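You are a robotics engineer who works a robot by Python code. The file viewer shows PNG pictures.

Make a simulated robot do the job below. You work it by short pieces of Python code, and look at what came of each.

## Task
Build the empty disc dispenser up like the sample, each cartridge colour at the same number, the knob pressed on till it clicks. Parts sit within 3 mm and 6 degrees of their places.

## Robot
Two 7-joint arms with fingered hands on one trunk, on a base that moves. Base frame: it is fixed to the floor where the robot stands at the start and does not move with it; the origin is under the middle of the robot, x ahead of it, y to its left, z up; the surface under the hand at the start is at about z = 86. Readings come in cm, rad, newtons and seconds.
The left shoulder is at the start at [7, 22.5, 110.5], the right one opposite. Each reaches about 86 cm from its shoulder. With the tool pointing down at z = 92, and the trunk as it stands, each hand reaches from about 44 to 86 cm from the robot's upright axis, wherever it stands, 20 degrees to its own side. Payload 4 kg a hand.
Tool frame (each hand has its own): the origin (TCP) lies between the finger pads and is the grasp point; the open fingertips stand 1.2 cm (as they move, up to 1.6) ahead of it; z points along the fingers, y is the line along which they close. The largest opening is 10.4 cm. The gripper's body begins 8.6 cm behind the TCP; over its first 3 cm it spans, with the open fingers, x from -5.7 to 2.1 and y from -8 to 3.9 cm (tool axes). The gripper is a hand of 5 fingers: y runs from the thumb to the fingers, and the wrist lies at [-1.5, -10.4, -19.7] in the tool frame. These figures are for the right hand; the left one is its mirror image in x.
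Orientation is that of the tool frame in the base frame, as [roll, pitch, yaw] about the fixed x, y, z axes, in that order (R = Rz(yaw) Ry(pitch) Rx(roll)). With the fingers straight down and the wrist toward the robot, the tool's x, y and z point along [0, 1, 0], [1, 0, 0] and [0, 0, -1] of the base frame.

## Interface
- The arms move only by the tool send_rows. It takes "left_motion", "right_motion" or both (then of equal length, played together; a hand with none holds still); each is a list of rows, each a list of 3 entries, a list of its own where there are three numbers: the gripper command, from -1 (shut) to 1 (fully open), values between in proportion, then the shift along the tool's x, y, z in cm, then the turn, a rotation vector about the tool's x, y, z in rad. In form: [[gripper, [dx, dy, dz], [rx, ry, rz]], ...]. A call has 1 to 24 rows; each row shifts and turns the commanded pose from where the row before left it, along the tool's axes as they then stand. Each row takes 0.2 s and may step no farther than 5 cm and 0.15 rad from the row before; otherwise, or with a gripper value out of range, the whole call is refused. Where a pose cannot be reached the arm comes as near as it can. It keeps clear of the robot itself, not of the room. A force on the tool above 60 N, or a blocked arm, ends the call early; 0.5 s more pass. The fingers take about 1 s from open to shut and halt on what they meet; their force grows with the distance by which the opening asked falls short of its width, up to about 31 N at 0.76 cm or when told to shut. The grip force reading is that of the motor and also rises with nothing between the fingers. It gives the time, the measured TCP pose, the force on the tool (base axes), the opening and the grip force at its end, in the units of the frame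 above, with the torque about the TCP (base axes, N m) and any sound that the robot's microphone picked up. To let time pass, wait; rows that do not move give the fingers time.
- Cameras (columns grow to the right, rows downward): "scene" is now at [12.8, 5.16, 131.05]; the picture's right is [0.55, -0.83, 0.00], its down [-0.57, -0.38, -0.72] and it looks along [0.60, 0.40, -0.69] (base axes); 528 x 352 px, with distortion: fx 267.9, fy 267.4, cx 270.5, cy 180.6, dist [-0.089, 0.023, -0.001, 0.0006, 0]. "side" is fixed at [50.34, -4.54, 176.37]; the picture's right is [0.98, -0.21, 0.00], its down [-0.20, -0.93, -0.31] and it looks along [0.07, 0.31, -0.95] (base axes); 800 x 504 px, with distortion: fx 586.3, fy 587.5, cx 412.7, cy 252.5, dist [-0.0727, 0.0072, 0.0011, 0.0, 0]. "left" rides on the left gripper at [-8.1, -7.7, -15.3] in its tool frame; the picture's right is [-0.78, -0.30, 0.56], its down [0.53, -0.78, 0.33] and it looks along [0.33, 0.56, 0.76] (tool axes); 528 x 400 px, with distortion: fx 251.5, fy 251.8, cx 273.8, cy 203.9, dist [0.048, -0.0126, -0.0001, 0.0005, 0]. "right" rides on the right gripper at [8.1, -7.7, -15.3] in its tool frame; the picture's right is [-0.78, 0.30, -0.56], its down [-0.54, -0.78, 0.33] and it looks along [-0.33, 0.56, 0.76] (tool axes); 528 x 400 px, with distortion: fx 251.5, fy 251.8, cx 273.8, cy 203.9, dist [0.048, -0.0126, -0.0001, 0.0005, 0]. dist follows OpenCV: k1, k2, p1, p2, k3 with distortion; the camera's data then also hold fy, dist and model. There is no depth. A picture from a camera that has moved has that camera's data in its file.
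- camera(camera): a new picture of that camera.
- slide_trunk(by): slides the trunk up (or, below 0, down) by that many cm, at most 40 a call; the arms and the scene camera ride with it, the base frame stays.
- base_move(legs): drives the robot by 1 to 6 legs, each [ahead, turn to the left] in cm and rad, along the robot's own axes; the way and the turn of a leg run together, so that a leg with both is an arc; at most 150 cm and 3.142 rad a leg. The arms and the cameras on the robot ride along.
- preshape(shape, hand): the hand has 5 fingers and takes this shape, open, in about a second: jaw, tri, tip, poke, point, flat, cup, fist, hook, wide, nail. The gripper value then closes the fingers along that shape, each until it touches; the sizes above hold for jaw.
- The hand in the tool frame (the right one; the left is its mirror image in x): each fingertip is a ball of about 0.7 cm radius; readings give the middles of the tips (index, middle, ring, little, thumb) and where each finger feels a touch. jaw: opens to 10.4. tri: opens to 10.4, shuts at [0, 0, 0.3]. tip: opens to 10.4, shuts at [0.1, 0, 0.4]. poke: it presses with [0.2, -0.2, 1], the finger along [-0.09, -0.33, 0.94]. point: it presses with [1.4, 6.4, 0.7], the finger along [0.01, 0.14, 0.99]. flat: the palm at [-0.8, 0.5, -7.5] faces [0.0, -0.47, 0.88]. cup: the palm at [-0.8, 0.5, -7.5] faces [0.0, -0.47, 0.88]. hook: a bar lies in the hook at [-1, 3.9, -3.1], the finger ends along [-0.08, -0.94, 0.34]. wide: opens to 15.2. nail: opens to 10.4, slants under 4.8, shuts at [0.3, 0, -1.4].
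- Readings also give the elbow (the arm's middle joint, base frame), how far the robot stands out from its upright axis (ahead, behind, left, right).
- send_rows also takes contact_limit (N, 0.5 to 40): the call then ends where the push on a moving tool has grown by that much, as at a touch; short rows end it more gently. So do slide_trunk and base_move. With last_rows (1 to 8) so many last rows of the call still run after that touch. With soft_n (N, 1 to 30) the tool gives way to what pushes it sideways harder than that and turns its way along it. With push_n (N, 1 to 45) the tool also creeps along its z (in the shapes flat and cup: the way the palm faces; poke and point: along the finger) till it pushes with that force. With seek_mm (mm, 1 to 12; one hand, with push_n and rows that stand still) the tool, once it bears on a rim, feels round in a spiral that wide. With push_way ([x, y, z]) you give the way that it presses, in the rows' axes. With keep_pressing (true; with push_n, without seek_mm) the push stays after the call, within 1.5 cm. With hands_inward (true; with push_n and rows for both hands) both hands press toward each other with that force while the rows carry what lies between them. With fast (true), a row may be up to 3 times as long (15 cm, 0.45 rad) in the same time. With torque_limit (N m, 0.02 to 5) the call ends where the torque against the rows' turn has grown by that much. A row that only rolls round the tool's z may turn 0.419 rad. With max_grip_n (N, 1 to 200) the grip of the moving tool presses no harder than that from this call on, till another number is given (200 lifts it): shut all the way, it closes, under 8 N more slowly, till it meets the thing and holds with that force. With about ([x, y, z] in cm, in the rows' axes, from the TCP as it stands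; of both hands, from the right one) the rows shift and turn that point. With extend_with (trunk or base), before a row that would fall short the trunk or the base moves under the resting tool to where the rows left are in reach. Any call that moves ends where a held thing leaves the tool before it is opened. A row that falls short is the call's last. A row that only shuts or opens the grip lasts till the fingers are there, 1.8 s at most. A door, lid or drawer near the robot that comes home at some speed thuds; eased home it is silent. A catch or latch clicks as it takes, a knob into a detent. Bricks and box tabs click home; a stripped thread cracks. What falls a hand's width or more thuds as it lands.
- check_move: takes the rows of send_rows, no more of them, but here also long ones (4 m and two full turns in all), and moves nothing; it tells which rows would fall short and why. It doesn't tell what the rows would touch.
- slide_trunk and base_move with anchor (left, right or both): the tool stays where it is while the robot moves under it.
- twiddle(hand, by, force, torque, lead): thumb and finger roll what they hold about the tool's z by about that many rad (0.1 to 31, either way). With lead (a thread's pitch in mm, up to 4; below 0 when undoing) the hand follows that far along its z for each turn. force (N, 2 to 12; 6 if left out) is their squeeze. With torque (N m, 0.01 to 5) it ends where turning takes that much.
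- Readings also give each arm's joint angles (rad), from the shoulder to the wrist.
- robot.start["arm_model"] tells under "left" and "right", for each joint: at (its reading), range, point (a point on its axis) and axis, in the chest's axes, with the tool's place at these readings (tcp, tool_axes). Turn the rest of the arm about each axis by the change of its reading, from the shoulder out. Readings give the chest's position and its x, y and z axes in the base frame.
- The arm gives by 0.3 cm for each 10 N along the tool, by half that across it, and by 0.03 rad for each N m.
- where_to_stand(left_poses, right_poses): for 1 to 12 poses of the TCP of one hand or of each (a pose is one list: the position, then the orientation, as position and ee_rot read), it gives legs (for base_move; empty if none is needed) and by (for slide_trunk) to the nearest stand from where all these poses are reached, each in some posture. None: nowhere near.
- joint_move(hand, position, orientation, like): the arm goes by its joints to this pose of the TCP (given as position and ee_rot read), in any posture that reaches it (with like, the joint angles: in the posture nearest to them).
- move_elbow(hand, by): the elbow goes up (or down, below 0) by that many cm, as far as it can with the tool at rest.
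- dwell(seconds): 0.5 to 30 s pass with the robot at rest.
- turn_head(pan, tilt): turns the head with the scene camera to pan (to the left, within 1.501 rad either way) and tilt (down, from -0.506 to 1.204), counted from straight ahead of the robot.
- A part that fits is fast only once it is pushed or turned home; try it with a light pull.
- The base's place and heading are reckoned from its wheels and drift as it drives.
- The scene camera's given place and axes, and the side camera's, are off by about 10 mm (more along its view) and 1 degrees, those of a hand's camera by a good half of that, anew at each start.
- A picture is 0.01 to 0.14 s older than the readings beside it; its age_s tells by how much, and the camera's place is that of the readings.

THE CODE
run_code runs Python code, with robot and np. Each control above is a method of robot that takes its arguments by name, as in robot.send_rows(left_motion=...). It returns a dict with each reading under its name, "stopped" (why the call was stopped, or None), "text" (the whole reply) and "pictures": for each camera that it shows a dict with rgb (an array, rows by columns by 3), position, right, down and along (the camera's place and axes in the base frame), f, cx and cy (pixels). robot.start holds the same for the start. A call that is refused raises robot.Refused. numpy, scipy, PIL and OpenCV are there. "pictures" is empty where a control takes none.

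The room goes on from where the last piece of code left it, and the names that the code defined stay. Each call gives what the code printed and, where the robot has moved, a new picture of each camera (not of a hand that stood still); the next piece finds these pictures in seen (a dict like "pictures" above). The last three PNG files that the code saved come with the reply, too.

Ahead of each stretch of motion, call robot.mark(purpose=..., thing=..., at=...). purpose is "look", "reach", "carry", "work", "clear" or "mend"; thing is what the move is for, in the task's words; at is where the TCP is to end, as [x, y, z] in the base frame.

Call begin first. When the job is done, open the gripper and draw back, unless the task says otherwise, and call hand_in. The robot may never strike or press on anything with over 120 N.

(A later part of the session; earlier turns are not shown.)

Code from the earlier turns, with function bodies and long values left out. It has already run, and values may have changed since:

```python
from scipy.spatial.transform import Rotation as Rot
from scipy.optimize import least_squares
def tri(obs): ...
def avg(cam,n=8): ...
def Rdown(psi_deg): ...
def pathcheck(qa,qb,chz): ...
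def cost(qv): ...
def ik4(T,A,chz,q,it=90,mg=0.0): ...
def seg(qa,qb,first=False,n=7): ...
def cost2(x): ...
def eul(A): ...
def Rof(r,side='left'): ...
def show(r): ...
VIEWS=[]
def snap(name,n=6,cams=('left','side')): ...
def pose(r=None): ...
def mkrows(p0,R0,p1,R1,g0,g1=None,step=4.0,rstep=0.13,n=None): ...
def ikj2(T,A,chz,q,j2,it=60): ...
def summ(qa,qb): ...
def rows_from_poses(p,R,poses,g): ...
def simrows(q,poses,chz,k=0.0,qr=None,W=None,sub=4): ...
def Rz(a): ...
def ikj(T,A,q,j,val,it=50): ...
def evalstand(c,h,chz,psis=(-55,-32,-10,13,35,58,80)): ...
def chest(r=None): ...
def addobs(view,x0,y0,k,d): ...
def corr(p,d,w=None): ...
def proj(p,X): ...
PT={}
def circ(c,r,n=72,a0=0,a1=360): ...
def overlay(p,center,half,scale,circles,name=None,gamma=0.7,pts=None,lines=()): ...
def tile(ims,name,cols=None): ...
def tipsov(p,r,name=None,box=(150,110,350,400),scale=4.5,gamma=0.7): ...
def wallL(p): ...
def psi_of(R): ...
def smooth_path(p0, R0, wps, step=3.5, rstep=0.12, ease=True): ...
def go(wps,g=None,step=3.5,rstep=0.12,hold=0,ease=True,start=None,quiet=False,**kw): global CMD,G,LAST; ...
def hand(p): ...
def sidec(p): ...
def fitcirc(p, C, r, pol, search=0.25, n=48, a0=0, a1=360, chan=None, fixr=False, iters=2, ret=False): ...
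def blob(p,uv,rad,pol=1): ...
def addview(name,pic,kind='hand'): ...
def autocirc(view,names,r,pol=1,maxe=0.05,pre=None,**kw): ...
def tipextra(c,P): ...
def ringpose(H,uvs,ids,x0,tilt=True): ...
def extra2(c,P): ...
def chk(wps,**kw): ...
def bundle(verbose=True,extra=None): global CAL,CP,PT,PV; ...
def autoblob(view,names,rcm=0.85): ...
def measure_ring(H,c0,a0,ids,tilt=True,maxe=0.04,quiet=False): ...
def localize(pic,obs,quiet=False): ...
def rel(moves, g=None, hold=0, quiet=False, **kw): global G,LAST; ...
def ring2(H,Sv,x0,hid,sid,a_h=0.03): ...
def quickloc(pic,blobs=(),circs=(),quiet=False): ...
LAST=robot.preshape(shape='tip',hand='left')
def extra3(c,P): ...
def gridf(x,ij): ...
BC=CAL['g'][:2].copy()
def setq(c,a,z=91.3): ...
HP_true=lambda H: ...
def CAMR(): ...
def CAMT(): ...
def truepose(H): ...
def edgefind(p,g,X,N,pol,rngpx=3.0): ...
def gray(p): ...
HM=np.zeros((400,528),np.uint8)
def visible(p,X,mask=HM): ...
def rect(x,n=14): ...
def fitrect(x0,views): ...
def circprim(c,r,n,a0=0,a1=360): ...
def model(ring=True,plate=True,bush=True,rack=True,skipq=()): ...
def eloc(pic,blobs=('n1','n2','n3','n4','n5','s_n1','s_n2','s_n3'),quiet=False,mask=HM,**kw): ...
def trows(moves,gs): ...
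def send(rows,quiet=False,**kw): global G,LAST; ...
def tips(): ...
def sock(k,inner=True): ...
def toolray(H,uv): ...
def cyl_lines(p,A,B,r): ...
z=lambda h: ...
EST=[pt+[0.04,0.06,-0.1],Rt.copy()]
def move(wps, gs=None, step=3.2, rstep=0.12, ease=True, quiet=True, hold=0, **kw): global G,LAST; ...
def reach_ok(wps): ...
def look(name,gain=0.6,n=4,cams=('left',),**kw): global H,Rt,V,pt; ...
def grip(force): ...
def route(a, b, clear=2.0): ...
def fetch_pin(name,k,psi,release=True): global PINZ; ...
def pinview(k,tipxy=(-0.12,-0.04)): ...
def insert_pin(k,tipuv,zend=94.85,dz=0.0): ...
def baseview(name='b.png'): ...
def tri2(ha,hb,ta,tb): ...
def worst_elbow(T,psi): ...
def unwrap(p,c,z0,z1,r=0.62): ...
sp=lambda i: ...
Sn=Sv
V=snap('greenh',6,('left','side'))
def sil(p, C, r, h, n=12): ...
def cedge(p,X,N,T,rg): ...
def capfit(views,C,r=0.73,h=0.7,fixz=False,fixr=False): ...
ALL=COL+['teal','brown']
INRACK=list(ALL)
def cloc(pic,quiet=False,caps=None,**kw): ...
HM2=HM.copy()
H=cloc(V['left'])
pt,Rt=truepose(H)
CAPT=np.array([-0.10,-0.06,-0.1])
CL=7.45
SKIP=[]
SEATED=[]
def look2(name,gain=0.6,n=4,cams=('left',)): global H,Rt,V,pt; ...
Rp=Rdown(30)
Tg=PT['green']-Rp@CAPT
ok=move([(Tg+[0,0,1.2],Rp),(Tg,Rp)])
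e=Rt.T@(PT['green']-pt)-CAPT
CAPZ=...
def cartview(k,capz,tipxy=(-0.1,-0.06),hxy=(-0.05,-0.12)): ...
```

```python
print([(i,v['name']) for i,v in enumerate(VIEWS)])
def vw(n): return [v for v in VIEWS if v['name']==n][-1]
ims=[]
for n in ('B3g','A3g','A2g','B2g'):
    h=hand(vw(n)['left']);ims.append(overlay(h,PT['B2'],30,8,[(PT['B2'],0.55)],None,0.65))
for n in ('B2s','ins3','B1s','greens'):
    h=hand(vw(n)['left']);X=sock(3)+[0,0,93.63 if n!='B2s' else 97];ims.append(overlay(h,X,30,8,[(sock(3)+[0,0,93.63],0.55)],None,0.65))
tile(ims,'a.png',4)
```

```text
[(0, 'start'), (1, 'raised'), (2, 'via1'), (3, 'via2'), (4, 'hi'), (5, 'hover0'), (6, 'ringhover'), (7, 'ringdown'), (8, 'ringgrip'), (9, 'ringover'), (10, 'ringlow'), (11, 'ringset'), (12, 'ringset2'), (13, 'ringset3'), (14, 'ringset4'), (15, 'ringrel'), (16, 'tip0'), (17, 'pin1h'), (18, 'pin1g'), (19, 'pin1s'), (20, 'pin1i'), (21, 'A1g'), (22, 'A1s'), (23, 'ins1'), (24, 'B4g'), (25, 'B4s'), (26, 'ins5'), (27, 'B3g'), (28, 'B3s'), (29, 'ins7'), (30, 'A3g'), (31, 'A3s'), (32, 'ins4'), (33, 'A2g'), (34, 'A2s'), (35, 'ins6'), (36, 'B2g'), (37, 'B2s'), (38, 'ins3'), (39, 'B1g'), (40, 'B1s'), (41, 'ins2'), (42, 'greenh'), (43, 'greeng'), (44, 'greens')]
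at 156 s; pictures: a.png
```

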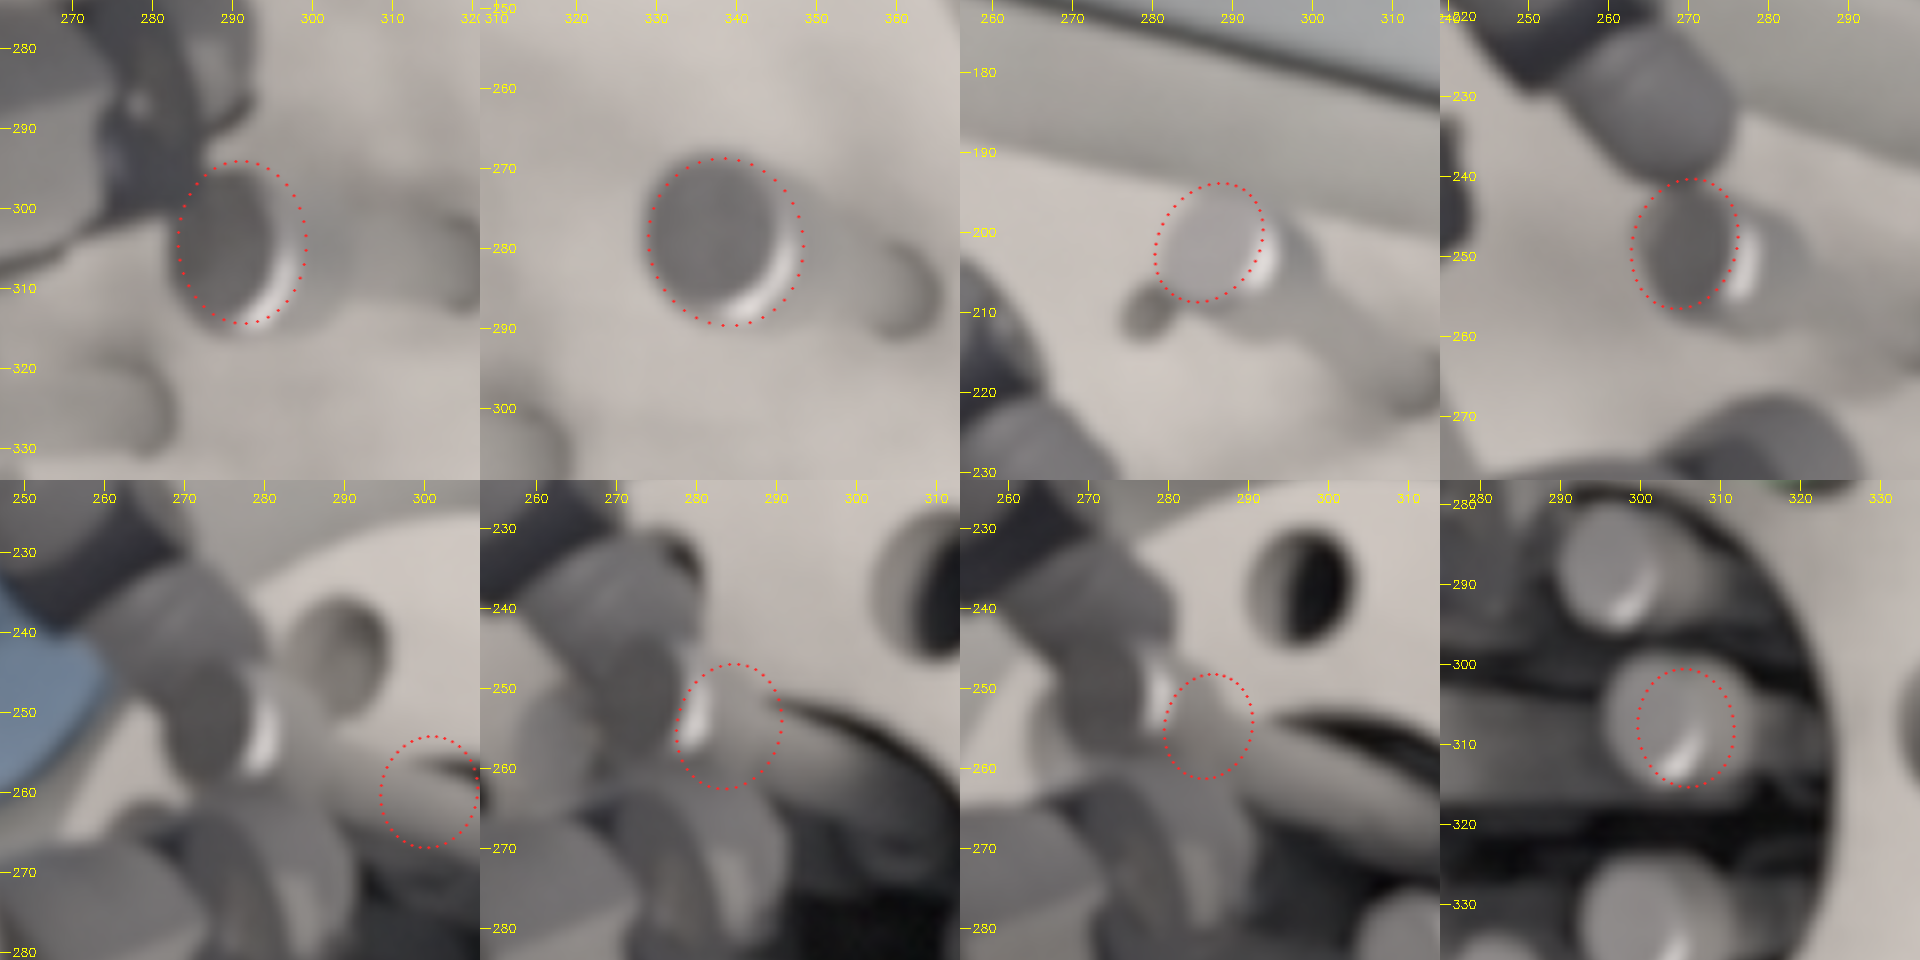

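```python
Sg=sidec(vw('greenh')['side'])
X3=sock(3)+[0,0,93.63]
for dz in (0,0.5,1.0):print(dz,proj(H,X3+[0,0,dz]).round(1),proj(Sg,X3+[0,0,dz]).round(1))
print(tri([(H,(300.7,307.2)),(Sg,(358.8,207.8))]),X3)
tile([overlay(H,X3,24,19,[],None,0.9),overlay(Sg,X3,16,28.5,[],None,0.9)],'a.png')
Sc=corr(avg('scene',10),CAL['scene'])
overlay(Sc,np.r_[BC,92],30,16,[(sock(k)+[0,0,93.63],0.55) for k in range(1,9)],'b.png',0.8);
```

```text
0 [[304.4 308.8]] [[359.  209.7]]
0.5 [[301.5 308.6]] [[358.7 208.4]]
1.0 [[298.4 308.4]] [[358.4 207.1]]
(array([49.29070449, 30.01213068, 93.82544222]), [0.02, 0.02]) [49.23540053 29.77781943 93.63      ]
at 156 s; pictures: a.png, b.png
```

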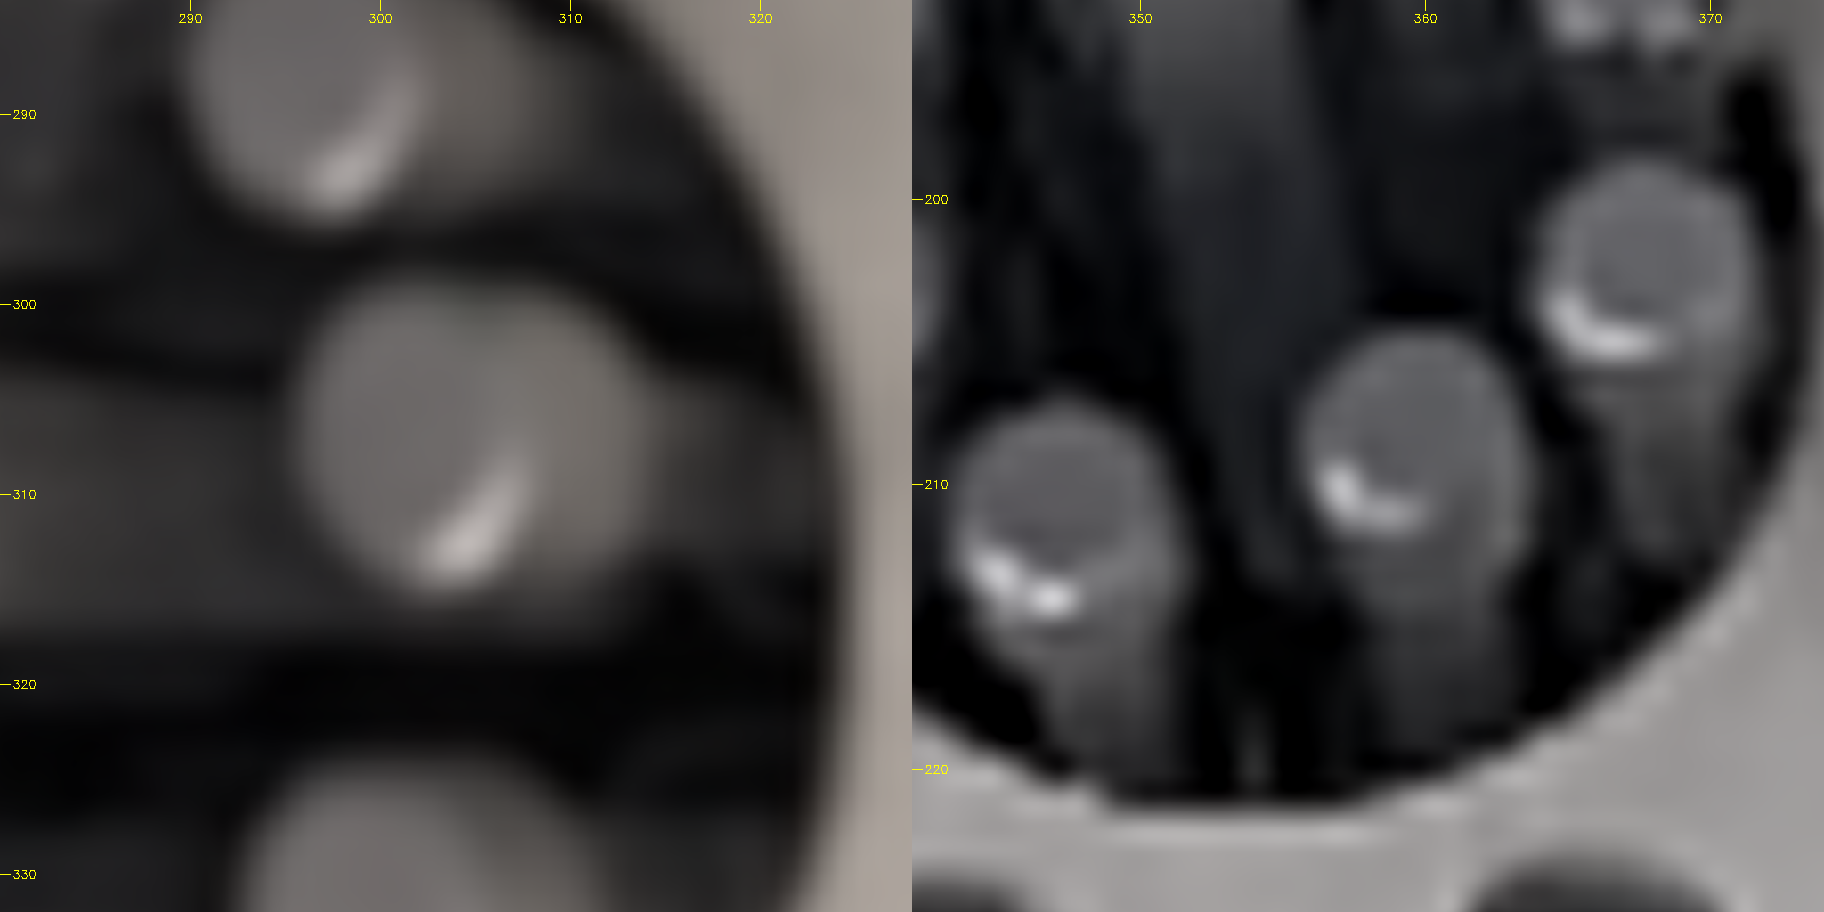

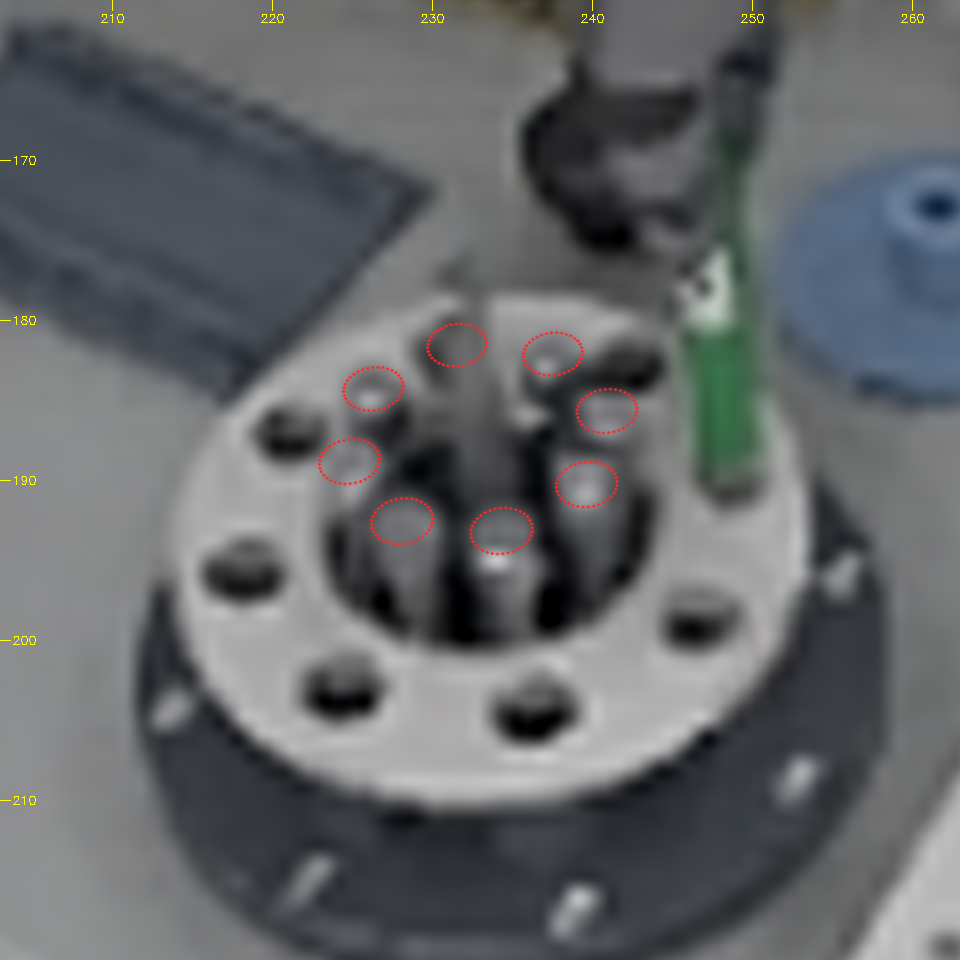

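```python
hd,tp=tri2((271.0,253.6),(378.2,190.6),(318.2,270.2),(381.0,210.5))
def insert_cart(c,k,tipuv,zend,dz=0.0,cl=2):
    o_,d_=toolray(H,tipuv);zt=CAPZ+CL+dz;tip=o_+d_*(zt-o_[2])/d_[2];print('tip in tool',tip.round(2))
    p,R=EST;T=sock(k,False)-R@[tip[0],tip[1],0];zs=91.3+zt;print('shift',(T-p)[:2].round(2))
    T2=T+0.5*(R@[tip[0]+0.05,tip[1]+0.12,0])*[1,1,0]
    wps=[(T+[0,0,zs+0.35],R),(T+[0,0,zs-0.1],R),(T+[0,0,zs-0.7],R),(T+[0,0,zs-1.3],R),(T2+[0,0,zend],R)]
    ok=move(wps,step=0.9,ease=False,contact_limit=cl)
    look(f'in_{c}',1.0 if not ok else 0.5,skipq=SKIP+[f'q{k}']);print('  depth under ring top',round(zs-pt[2],2),'F',LAST['left_wrist_force'],'socket in tool',(Rt.T@(sock(k,False)+[0,0,91.3]-pt)).round(2),LAST.get('left_touch'))
    overlay(H,(292,260),42,12,[(PT[f'q{k}'],0.78)],'b.png',0.6)
    return ok
o_,d_=toolray(H,(318.2,270.2));print((o_+d_*(CAPZ+CL-o_[2])/d_[2]).round(2),CAPZ)
```

```text
head [-0.11 -0.21 -0.19] [0.01, 0.01]
tip [ 0.07 -0.13  7.68] [0.0, 0.0]
[ 0.   -0.2   7.47] 0.021884460612869028
at 156 s; pictures: none, as the robot has not moved
```

```python
robot.mark(purpose='work',thing='green cartridge into socket 4',at=[*sock(4,False)[:2],95.2])
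ok=insert_cart('green',4,(318.2,270.2),95.2,dz=0.05);print(ok)
```

```text
tip in tool [ 0.02 -0.18  7.52]
shift [0.12 0.03]
eloc d [ 0.011 -0.046 -0.029 -0.001  0.    -0.   ] edges 121 / 133 blobs {'n2': 0.2, 'n3': 0.1, 'n4': 0.1, 's_n3': 0.1}
in_green true [52.73 29.82 95.19] true-est [ 0.01  0.08 -0.01] [-0.07 -0.12 -0.18] q [0.866, 1.609, -1.431, 1.941, 0.595, -0.824, 1.504] wall 10.6
  depth under ring top 3.64 F [-0.4, -1.3, 0.5] socket in tool [-0.07 -0.21  3.89] [[-0.09, 0.55, 0.48], None, None, None, [0.06, -0.66, 0.26]]
True
at 158 s; pictures: scene, left, side, b.png
```

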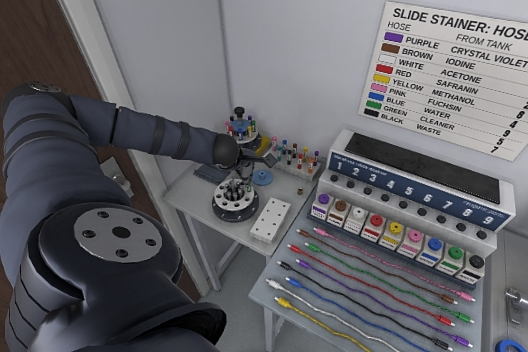

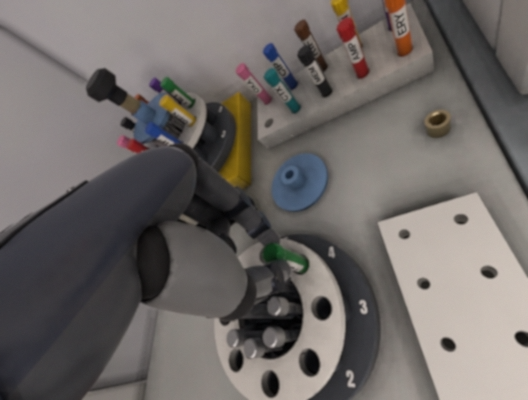

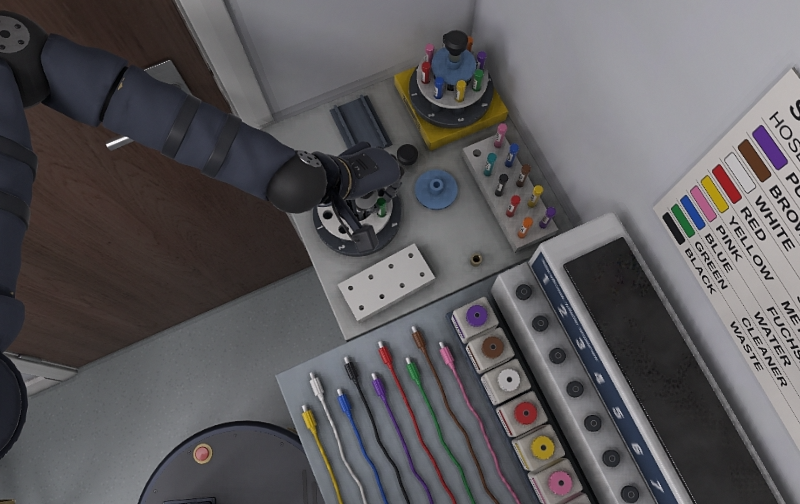

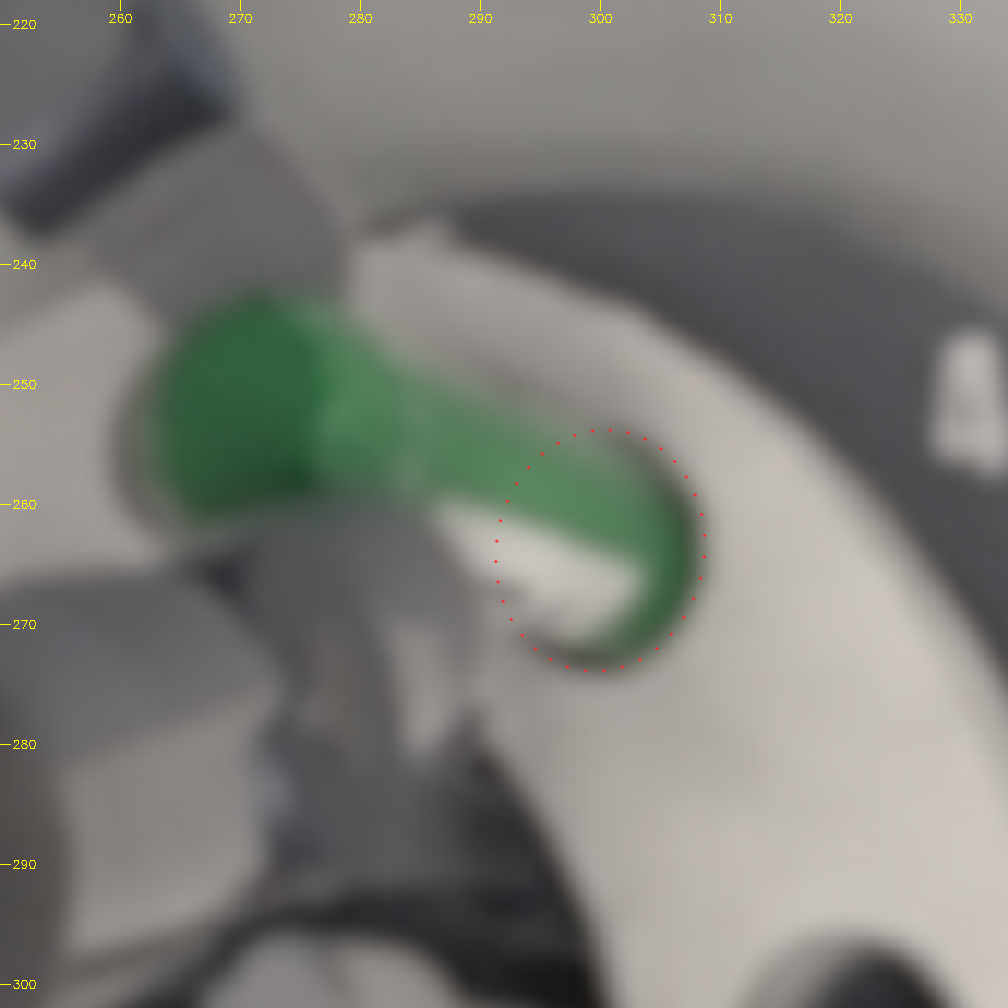

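```python
def obstacles():
    o=[(PT[c][:2],0.7,94.05,c) for c in INRACK]+[(sock(k,False)[:2],0.75,95.1,f'c{k}') for k in SEATED]+[(sock(k)[:2],0.6,93.7,f'p{k}') for k in range(1,9)]
    return o+[(BC,0.5,98.5,'post'),(BC,5.9,91.3,'ring'),(np.array([68.8,50.1]),5.4,98.2,'sample')]
def path_clear(pts,hang,r=0.65):
    # least room of a thing hanging `hang` under the TCP: max(side gap, 2*height gap)
    worst=(9,None)
    for a,b in zip(pts[:-1],pts[1:]):
        for t in np.linspace(0,1,25):
            q=a+(b-a)*t
            for c,ro,zt,nm in obstacles():
                m=max(np.linalg.norm(q[:2]-c)-ro-r,1.5*(q[2]-hang-zt))
                if m<worst[0]:worst=(round(float(m),2),nm)
    return worst
def plan_carry(p,k,Rp,capz,vias=None):
    Ts=sock(k,False)-Rp@[-0.02,-0.15,0];zh=91.3+CL+capz+0.8
    if vias is None:vias=route(p,Ts,2.3)
    first=vias[0] if vias else Ts[:2];last=vias[-1] if vias else p[:2]
    u=first-p[:2];u/=np.linalg.norm(u);w=Ts[:2]-last;w/=np.linalg.norm(w)
    best=None
    for z1,z2 in ((100.8,100.8),(100.8,103.4),(103.4,100.8),(103.4,103.4)):
        pts=[p+[0,0,1],p+[0,0,3.2],np.r_[p[:2]+0.6*u,z1-1.7],np.r_[p[:2]+(3.5 if z1<102 else 1.6)*u,z1]]
        if z1!=z2:pts.append(np.r_[p[:2]+(first-p[:2])*0.6,z2])
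        pts+=[np.r_[v_,z2] for v_ in vias]+[np.r_[Ts[:2]-(1.5 if z2<102 else 0.7)*w,z2-0.1],Ts+[0,0,zh]]
        m=path_clear(pts,CL+capz)
        if best is None or m[0]>best[0][0]:best=(m,pts)
        if m[0]>=0.9:break
    return best
def release_cart(c):
    p,R=EST;robot.mark(purpose='clear',thing=f'{c} cartridge',at=[p[0],p[1],100.5])
    send([[-0.63,[0,0,0],[0,0,0]],[-0.57,[0,0,0],[0,0,0]]],quiet=True)
    return move([(p+[0,0,1.2],R),(np.r_[p[:2],100.4],R)],ease=False)
def fetch_cart(c,k,psi,prev=None,vias=None):
    global CAPZ
    if prev and not release_cart(prev):return False
    Rp=Rdown(psi);Tg=PT[c]-Rp@CAPT;p,R=EST
    robot.mark(purpose='reach',thing=f'{c} cartridge',at=Tg.tolist())
    mid=np.r_[p[:2]+(Tg[:2]-p[:2])*0.7,100.6];Rm=Rdown(psi_of(R)+(psi-psi_of(R))*0.85)
    wps=[(mid,Rm),(Tg+[0,0,3.2],Rp),(Tg+[0,0,1.3],Rp),(Tg,Rp)]
    if not reach_ok(wps) or not move(wps,[-0.47,None,None,None]):return False
    look2(c+'g',0.5);e=Rt.T@(PT[c]-pt)-CAPT;print('  cap offset',e.round(2))
    if abs(e[0])>0.18 or abs(e[1])>0.28 or abs(e[2])>0.25:
        move([(EST[0]+0.7*(Rt@e),EST[1])],hold=1);look2(c+'g2',0.5);e=Rt.T@(PT[c]-pt)-CAPT;print('  cap offset',e.round(2))
    CAPZ=e[2]+CAPT[2]
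    if not grip(6):return False
    INRACK.remove(c);p,R=EST;m,pts=plan_carry(p,k,Rp,CAPZ,vias);print('  room',m,[q.round(1).tolist() for q in pts[2:]])
    if m[0]<0.8:return False
    robot.mark(purpose='carry',thing=f'{c} cartridge into socket {k}',at=[pts[-1][0],pts[-1][1],95.2])
    wps=[(q,R if i<2 else Rp) for i,q in enumerate(pts)]
    if not reach_ok(wps) or not move(wps):return False
    look(c+'s',0.7,6,('left','side'),skipq=SKIP+[f'q{k}']);print('  touch',LAST.get('left_touch'));cartview(k,CAPZ,(0,-0.16));return True
SEATED.append(4);SKIP.append('q4')
# dry run of all carries
_i,_s=list(INRACK),list(SEATED)
for c,k,psi in (('orange',6,-12),('black',7,12),('red',1,55),('pink',8,10),('blue',2,12),('yellow',3,12),('purple',5,38)):
    INRACK.remove(c);m,pts=plan_carry(PT[c]+[0,0,-0.05],k,Rdown(psi),0);print(c,m,[q.round(1).tolist() for q in pts[2:]]);SEATED.append(k)
INRACK[:]=_i;SEATED[:]=_s
ok=fetch_cart('orange',6,-12,'green');print(ok)
overlay(H,np.r_[BC,93],55,9,[(sock(k)+[0,0,93.63],0.55) for k in range(1,9)]+[(sock(k,False)+[0,0,95.06],0.7) for k in SEATED],'a.png',0.65);
```

```text
orange (1.03, 'p6') [[73.4, 22.7, 99.1], [70.9, 24.2, 100.8], [52.6, 35.2, 100.7], [51.3, 36.0, 99.6]]
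black (0.86, 'p7') [[71.6, 30.3, 99.1], [68.8, 31.1, 100.8], [57.6, 34.1, 103.4], [48.5, 36.5, 103.3], [47.8, 36.6, 99.6]]
red (0.6, 'p1') [[72.4, 26.3, 99.1], [69.5, 26.7, 100.8], [58.1, 28.1, 103.4], [48.2, 29.3, 103.4], [44.9, 30.9, 103.3], [44.3, 31.2, 99.6]]
pink (0.63, 'p8') [[73.7, 38.8, 99.1], [70.8, 38.3, 100.8], [56.7, 36.3, 103.4], [45.7, 34.7, 103.3], [45.0, 34.6, 99.6]]
blue (0.62, 'p2') [[74.6, 34.8, 101.7], [73.6, 34.6, 103.4], [47.1, 28.4, 103.3], [46.4, 28.3, 99.6]]
yellow (0.95, 'p3') [[76.3, 27.2, 99.1], [73.4, 27.2, 100.8], [60.7, 27.5, 103.4], [50.6, 27.7, 103.3], [49.9, 27.7, 99.6]]
purple (1.09, 'p5') [[77.2, 23.5, 99.1], [74.5, 24.6, 100.8], [54.7, 32.7, 100.7], [53.3, 33.2, 99.6]]
cloc d [ 0.165  0.139  0.062 -0.001  0.003 -0.001] edges 51 / 67
orangeg true [73.86 22.59 93.91] true-est [-0.09  0.16 -0.06] [-0.17  0.05 -0.04] q [1.082, 1.009, -1.33, 1.065, 1.484, -0.646, -0.08] wall 21.8
  cap offset [-0.13  0.13 -0.06]
  grip 1.08 5.9 [[-0.07, 0.94, 0.4], None, None, None, [0.03, -0.48, 0.31]] [-0.07, -0.07, 0.24]
  room (1.03, 'p6') [[73.4, 22.8, 99.1], [70.9, 24.3, 100.8], [52.6, 35.2, 100.7], [51.3, 36.0, 99.4]]
eloc d [ 0.009 -0.084  0.008 -0.     0.001  0.   ] edges 152 / 169 blobs {}
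oranges true [51.25 35.93 99.5 ] true-est [-0.07 -0.06  0.11] [-0.17  0.1   0.06] q [0.991, 1.777, -1.492, 1.66, 1.963, -0.457, -0.463] wall 9.3
  touch [[-0.08, 0.89, 0.47], None, None, None, [-0.02, -0.52, 0.27]]
True
at 168 s; pictures: scene, left, side, b.png, a.png
```

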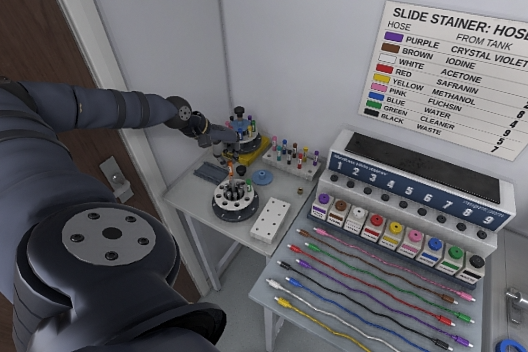

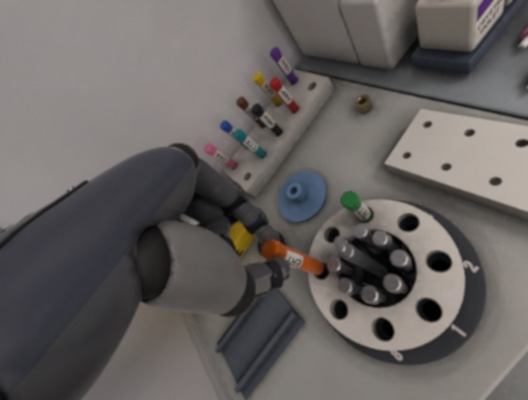

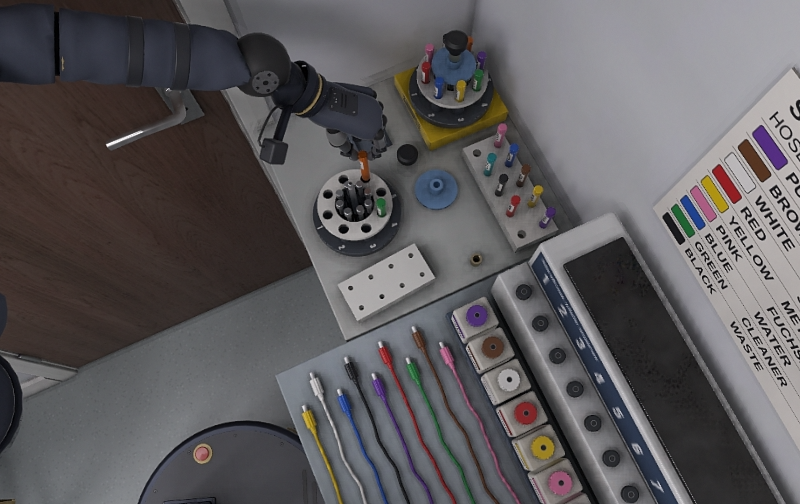

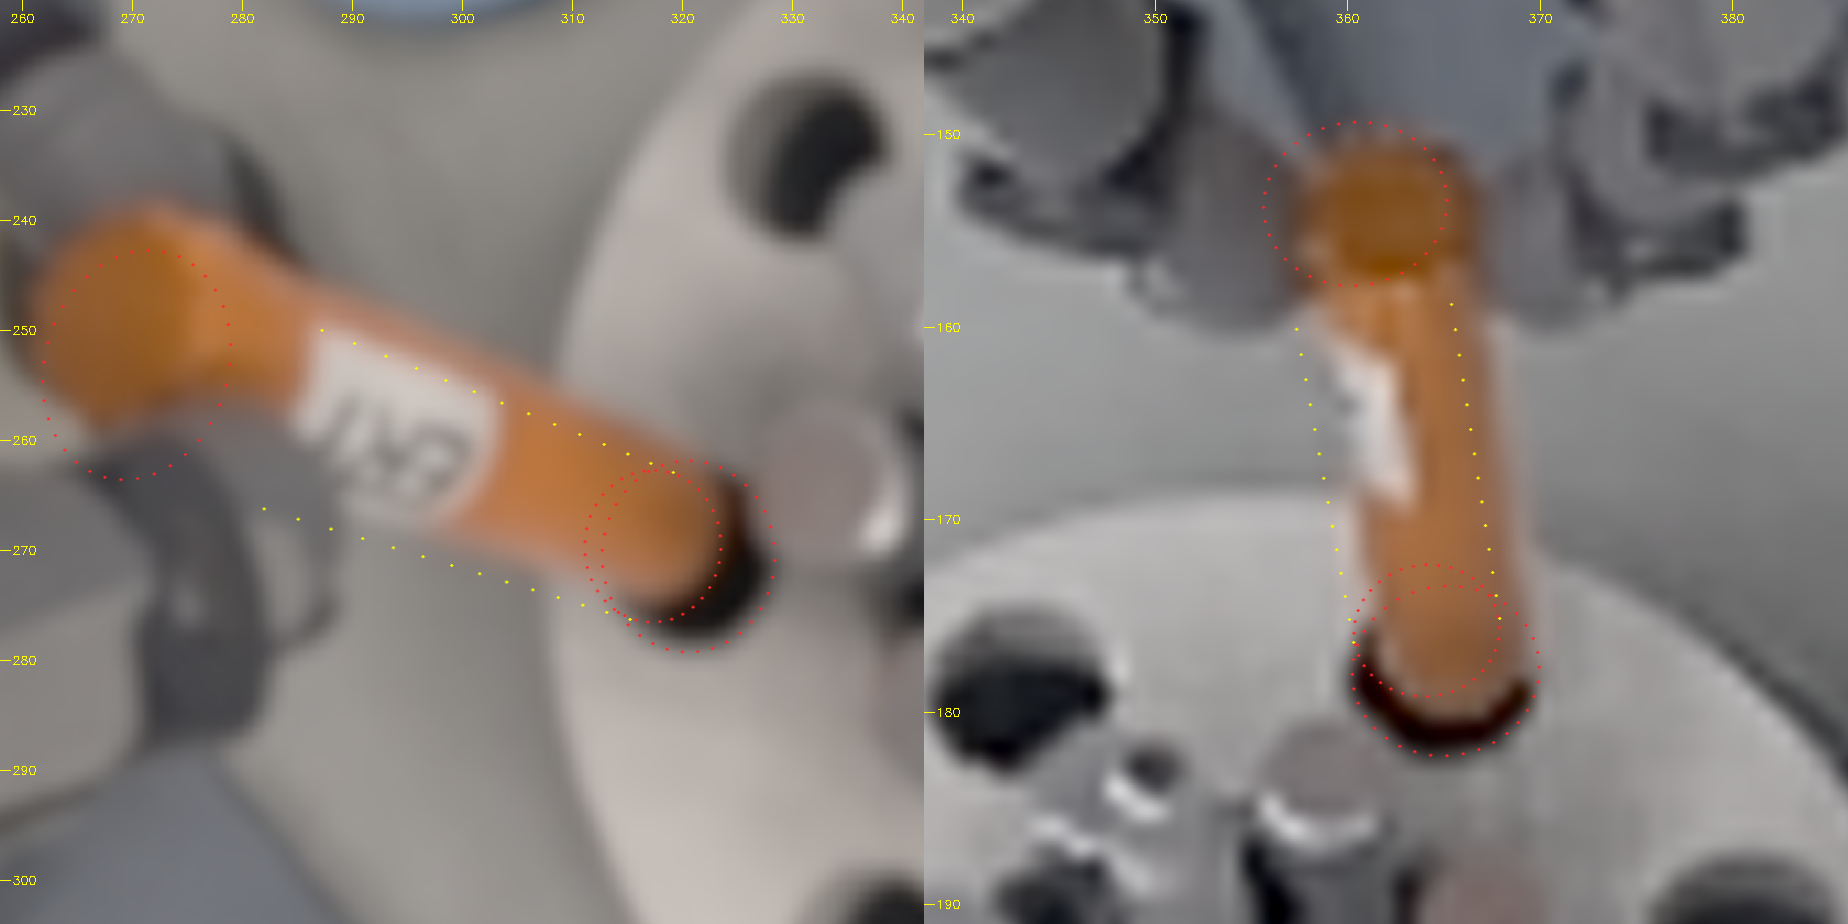

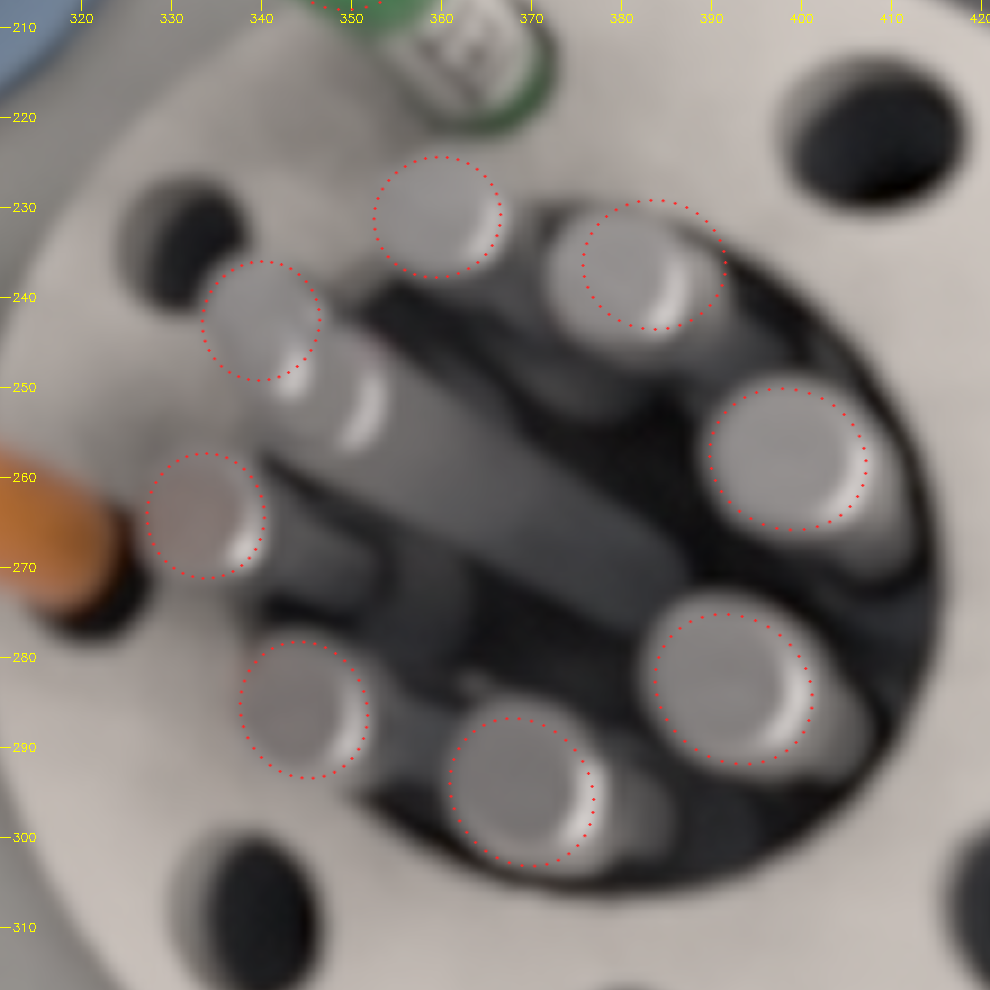

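```python
Hg=eloc(vw('greens')['left'],quiet=True)
print('pin3',tri([(Hg,(301.5,306.8)),(Sg,(359.4,208.2)),(H,(380.3,236.8))]),X3)
hd,tp=tri2((268.8,249.2),(362.4,154.0),(317.5,267.7),(365.4,176.5))
print('green',capfit([H,sidec(V['side'])],sock(4,False)+[0,0,95.06],r=0.7),sock(4,False))
robot.mark(purpose='work',thing='orange cartridge into socket 6',at=[*sock(6,False)[:2],95.1])
ok=insert_cart('orange',6,(317.5,267.7),95.06+CAPZ+0.2,dz=0.05);print(ok)
```

```text
pin3 (array([49.33976453, 29.9793532 , 93.72334801]), [0.03, 0.02, 0.02]) [49.23540053 29.77781943 93.63      ]
head [-0.07  0.18 -0.15] [0.04, 0.04]
tip [-0.03  0.04  7.49] [0.01, 0.01]
green (array([52.56143299, 29.70711362, 95.41787796,  0.69734145]), 0.24438137420885822, 31) [52.59814301 29.65054357  0.        ]
tip in tool [-0.07 -0.01  7.34]
shift [-0.08  0.12]
eloc d [ 0.059 -0.088  0.006 -0.     0.002  0.   ] edges 148 / 166 blobs {}
in_orange true [51.27 36.1  95.09] true-est [ 0.03  0.06 -0.01] [-0.09  0.12  0.02] q [0.972, 1.705, -1.587, 1.592, 2.061, -0.354, -0.576] wall 10.0
  depth under ring top 3.55 F [-0.7, 0.0, 0.5] socket in tool [-0.11 -0.07  3.79] [[-0.13, 0.92, 0.46], None, None, None, [-0.05, -0.55, 0.25]]
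True
at 170 s; pictures: scene, left, side, b.png
```

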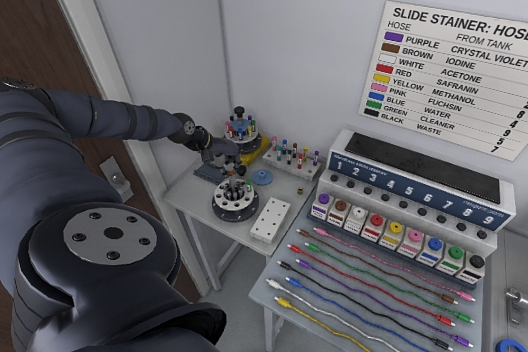

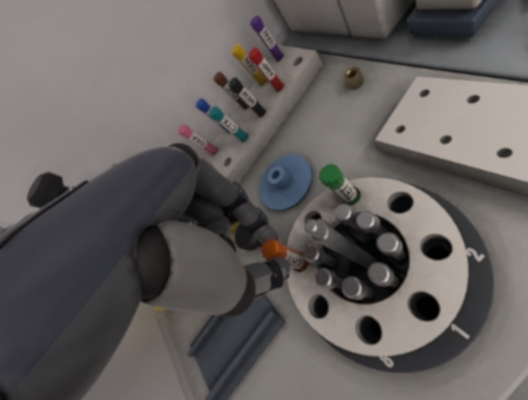

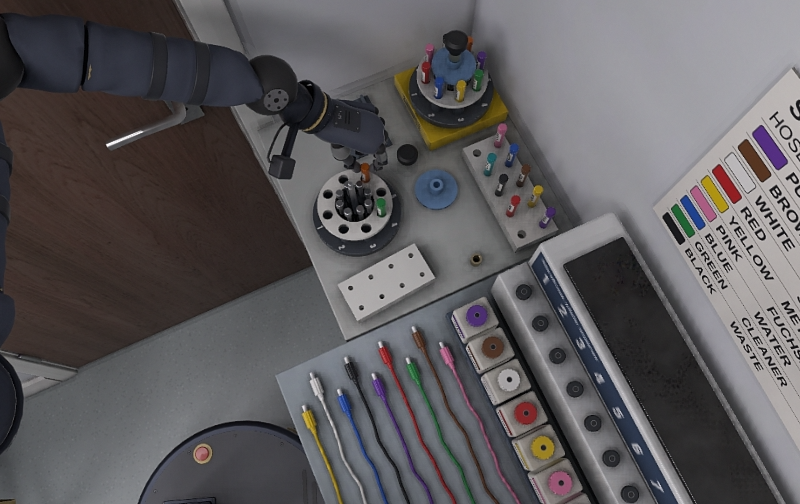

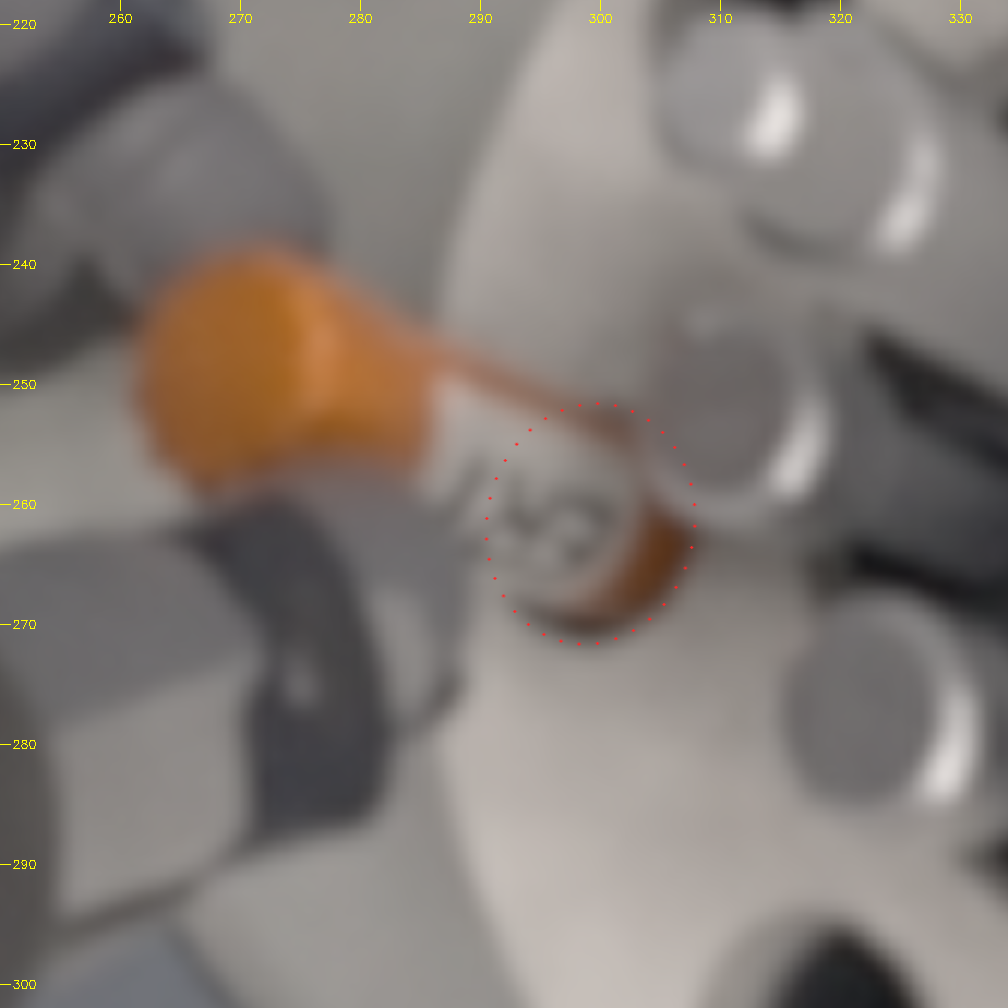

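```python
def plan_carry(p,k,Rp,capz,vias=None):
    Ts=sock(k,False)-Rp@[-0.03,-0.08,0];zh=91.3+CL+capz+0.8
    if vias is None:vias=route(p,Ts,2.3)
    first=vias[0] if vias else Ts[:2];last=vias[-1] if vias else p[:2]
    u=first-p[:2];u/=np.linalg.norm(u);w=Ts[:2]-last;w/=np.linalg.norm(w)
    best=None
    for z1,z2 in ((100.8,100.8),(100.8,103.4),(103.4,100.8),(103.4,103.4)):
        pts=[p+[0,0,1],p+[0,0,3.2],np.r_[p[:2]+0.5*u,z1-1.7],np.r_[p[:2]+(3.5 if z1<102 else 1.6)*u,z1]]
        if z1!=z2:pts.append(np.r_[p[:2]+(first-p[:2])*0.55,z2])
        pts+=[np.r_[v_,z2] for v_ in vias]
        pts+=[np.r_[Ts[:2]-1.5*w,z2-0.1]] if z2<102 else [np.r_[Ts[:2]-1.2*w,z2],np.r_[Ts[:2],102.1]]
        pts+=[Ts+[0,0,zh]]
        m=path_clear(pts,CL+capz)
        if best is None or m[0]>best[0][0]:best=(m,pts)
        if m[0]>=0.82:break
    return best
SEATED.append(6);SKIP.append('q6')
_i,_s=list(INRACK),list(SEATED)
for c,k,psi in (('black',7,12),('red',1,55),('pink',8,10),('blue',2,12),('yellow',3,12),('purple',5,38)):
    INRACK.remove(c);m,pts=plan_carry(PT[c]+[0,0,-0.05],k,Rdown(psi),0);print(c,m,[q.round(1).tolist() for q in pts[2:]]);SEATED.append(k)
INRACK[:]=_i;SEATED[:]=_s
ok=fetch_cart('black',7,12,'orange');print(ok)
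```

```text
black (0.99, 'p7') [[71.7, 30.3, 99.1], [68.8, 31.1, 100.8], [58.7, 33.7, 103.4], [48.9, 36.3, 103.4], [47.8, 36.6, 102.1], [47.8, 36.6, 99.6]]
red (0.92, 'p1') [[72.5, 26.3, 99.1], [69.5, 26.7, 100.8], [59.4, 27.9, 103.4], [48.2, 29.3, 103.4], [45.3, 30.7, 103.4], [44.2, 31.2, 102.1], [44.2, 31.2, 99.6]]
pink (0.92, 'p8') [[73.8, 38.8, 99.1], [70.8, 38.3, 100.8], [58.1, 36.5, 103.4], [46.1, 34.8, 103.4], [44.9, 34.6, 102.1], [44.9, 34.6, 99.6]]
blue (0.88, 'p2') [[74.7, 34.8, 101.7], [73.6, 34.6, 103.4], [47.5, 28.5, 103.4], [46.3, 28.3, 102.1], [46.3, 28.3, 99.6]]
yellow (0.93, 'p3') [[76.4, 27.2, 99.1], [73.4, 27.2, 100.8], [62.0, 27.4, 103.4], [51.0, 27.6, 103.4], [49.8, 27.7, 102.1], [49.8, 27.7, 99.6]]
purple (1.02, 'p5') [[77.3, 23.5, 99.1], [74.5, 24.6, 100.8], [54.6, 32.6, 100.7], [53.2, 33.2, 99.6]]
cloc d [ 0.058  0.039  0.055 -0.     0.     0.001] edges 45 / 59
blackg true [72.3  30.33 93.75] true-est [ 0.12  0.06 -0.2 ] [ 0.11  0.01 -0.34] q [1.012, 1.086, -1.269, 1.094, 1.136, -0.675, 0.485] wall 20.0
  cap offset [-0.03 -0.13 -0.2 ]
  grip 0.98 5.7 [[-0.14, 0.62, 0.41], None, None, None, [-0.05, -0.71, 0.26]] [-0.1, -0.04, 0.11]
  room (0.99, 'p7') [[71.8, 30.4, 99.1], [68.9, 31.2, 100.8], [58.8, 33.8, 103.4], [48.9, 36.3, 103.4], [47.8, 36.6, 102.1], [47.8, 36.6, 99.3]]
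eloc d [ 0.019 -0.042 -0.064  0.     0.002  0.001] edges 124 / 140 blobs {'n1': 0.9, 'n2': 0.4, 's_n3': 0.3}
blacks true [47.57 36.46 99.46] true-est [-0.2  -0.19  0.21] [-0.07 -0.05 -0.17] q [0.983, 1.89, -1.55, 1.89, 1.093, -0.424, 0.705] wall 9.1
  touch [[-0.12, 0.65, 0.35], None, None, None, [-0.06, -0.7, 0.32]]
True
at 181 s; pictures: scene, left, side, b.png
```

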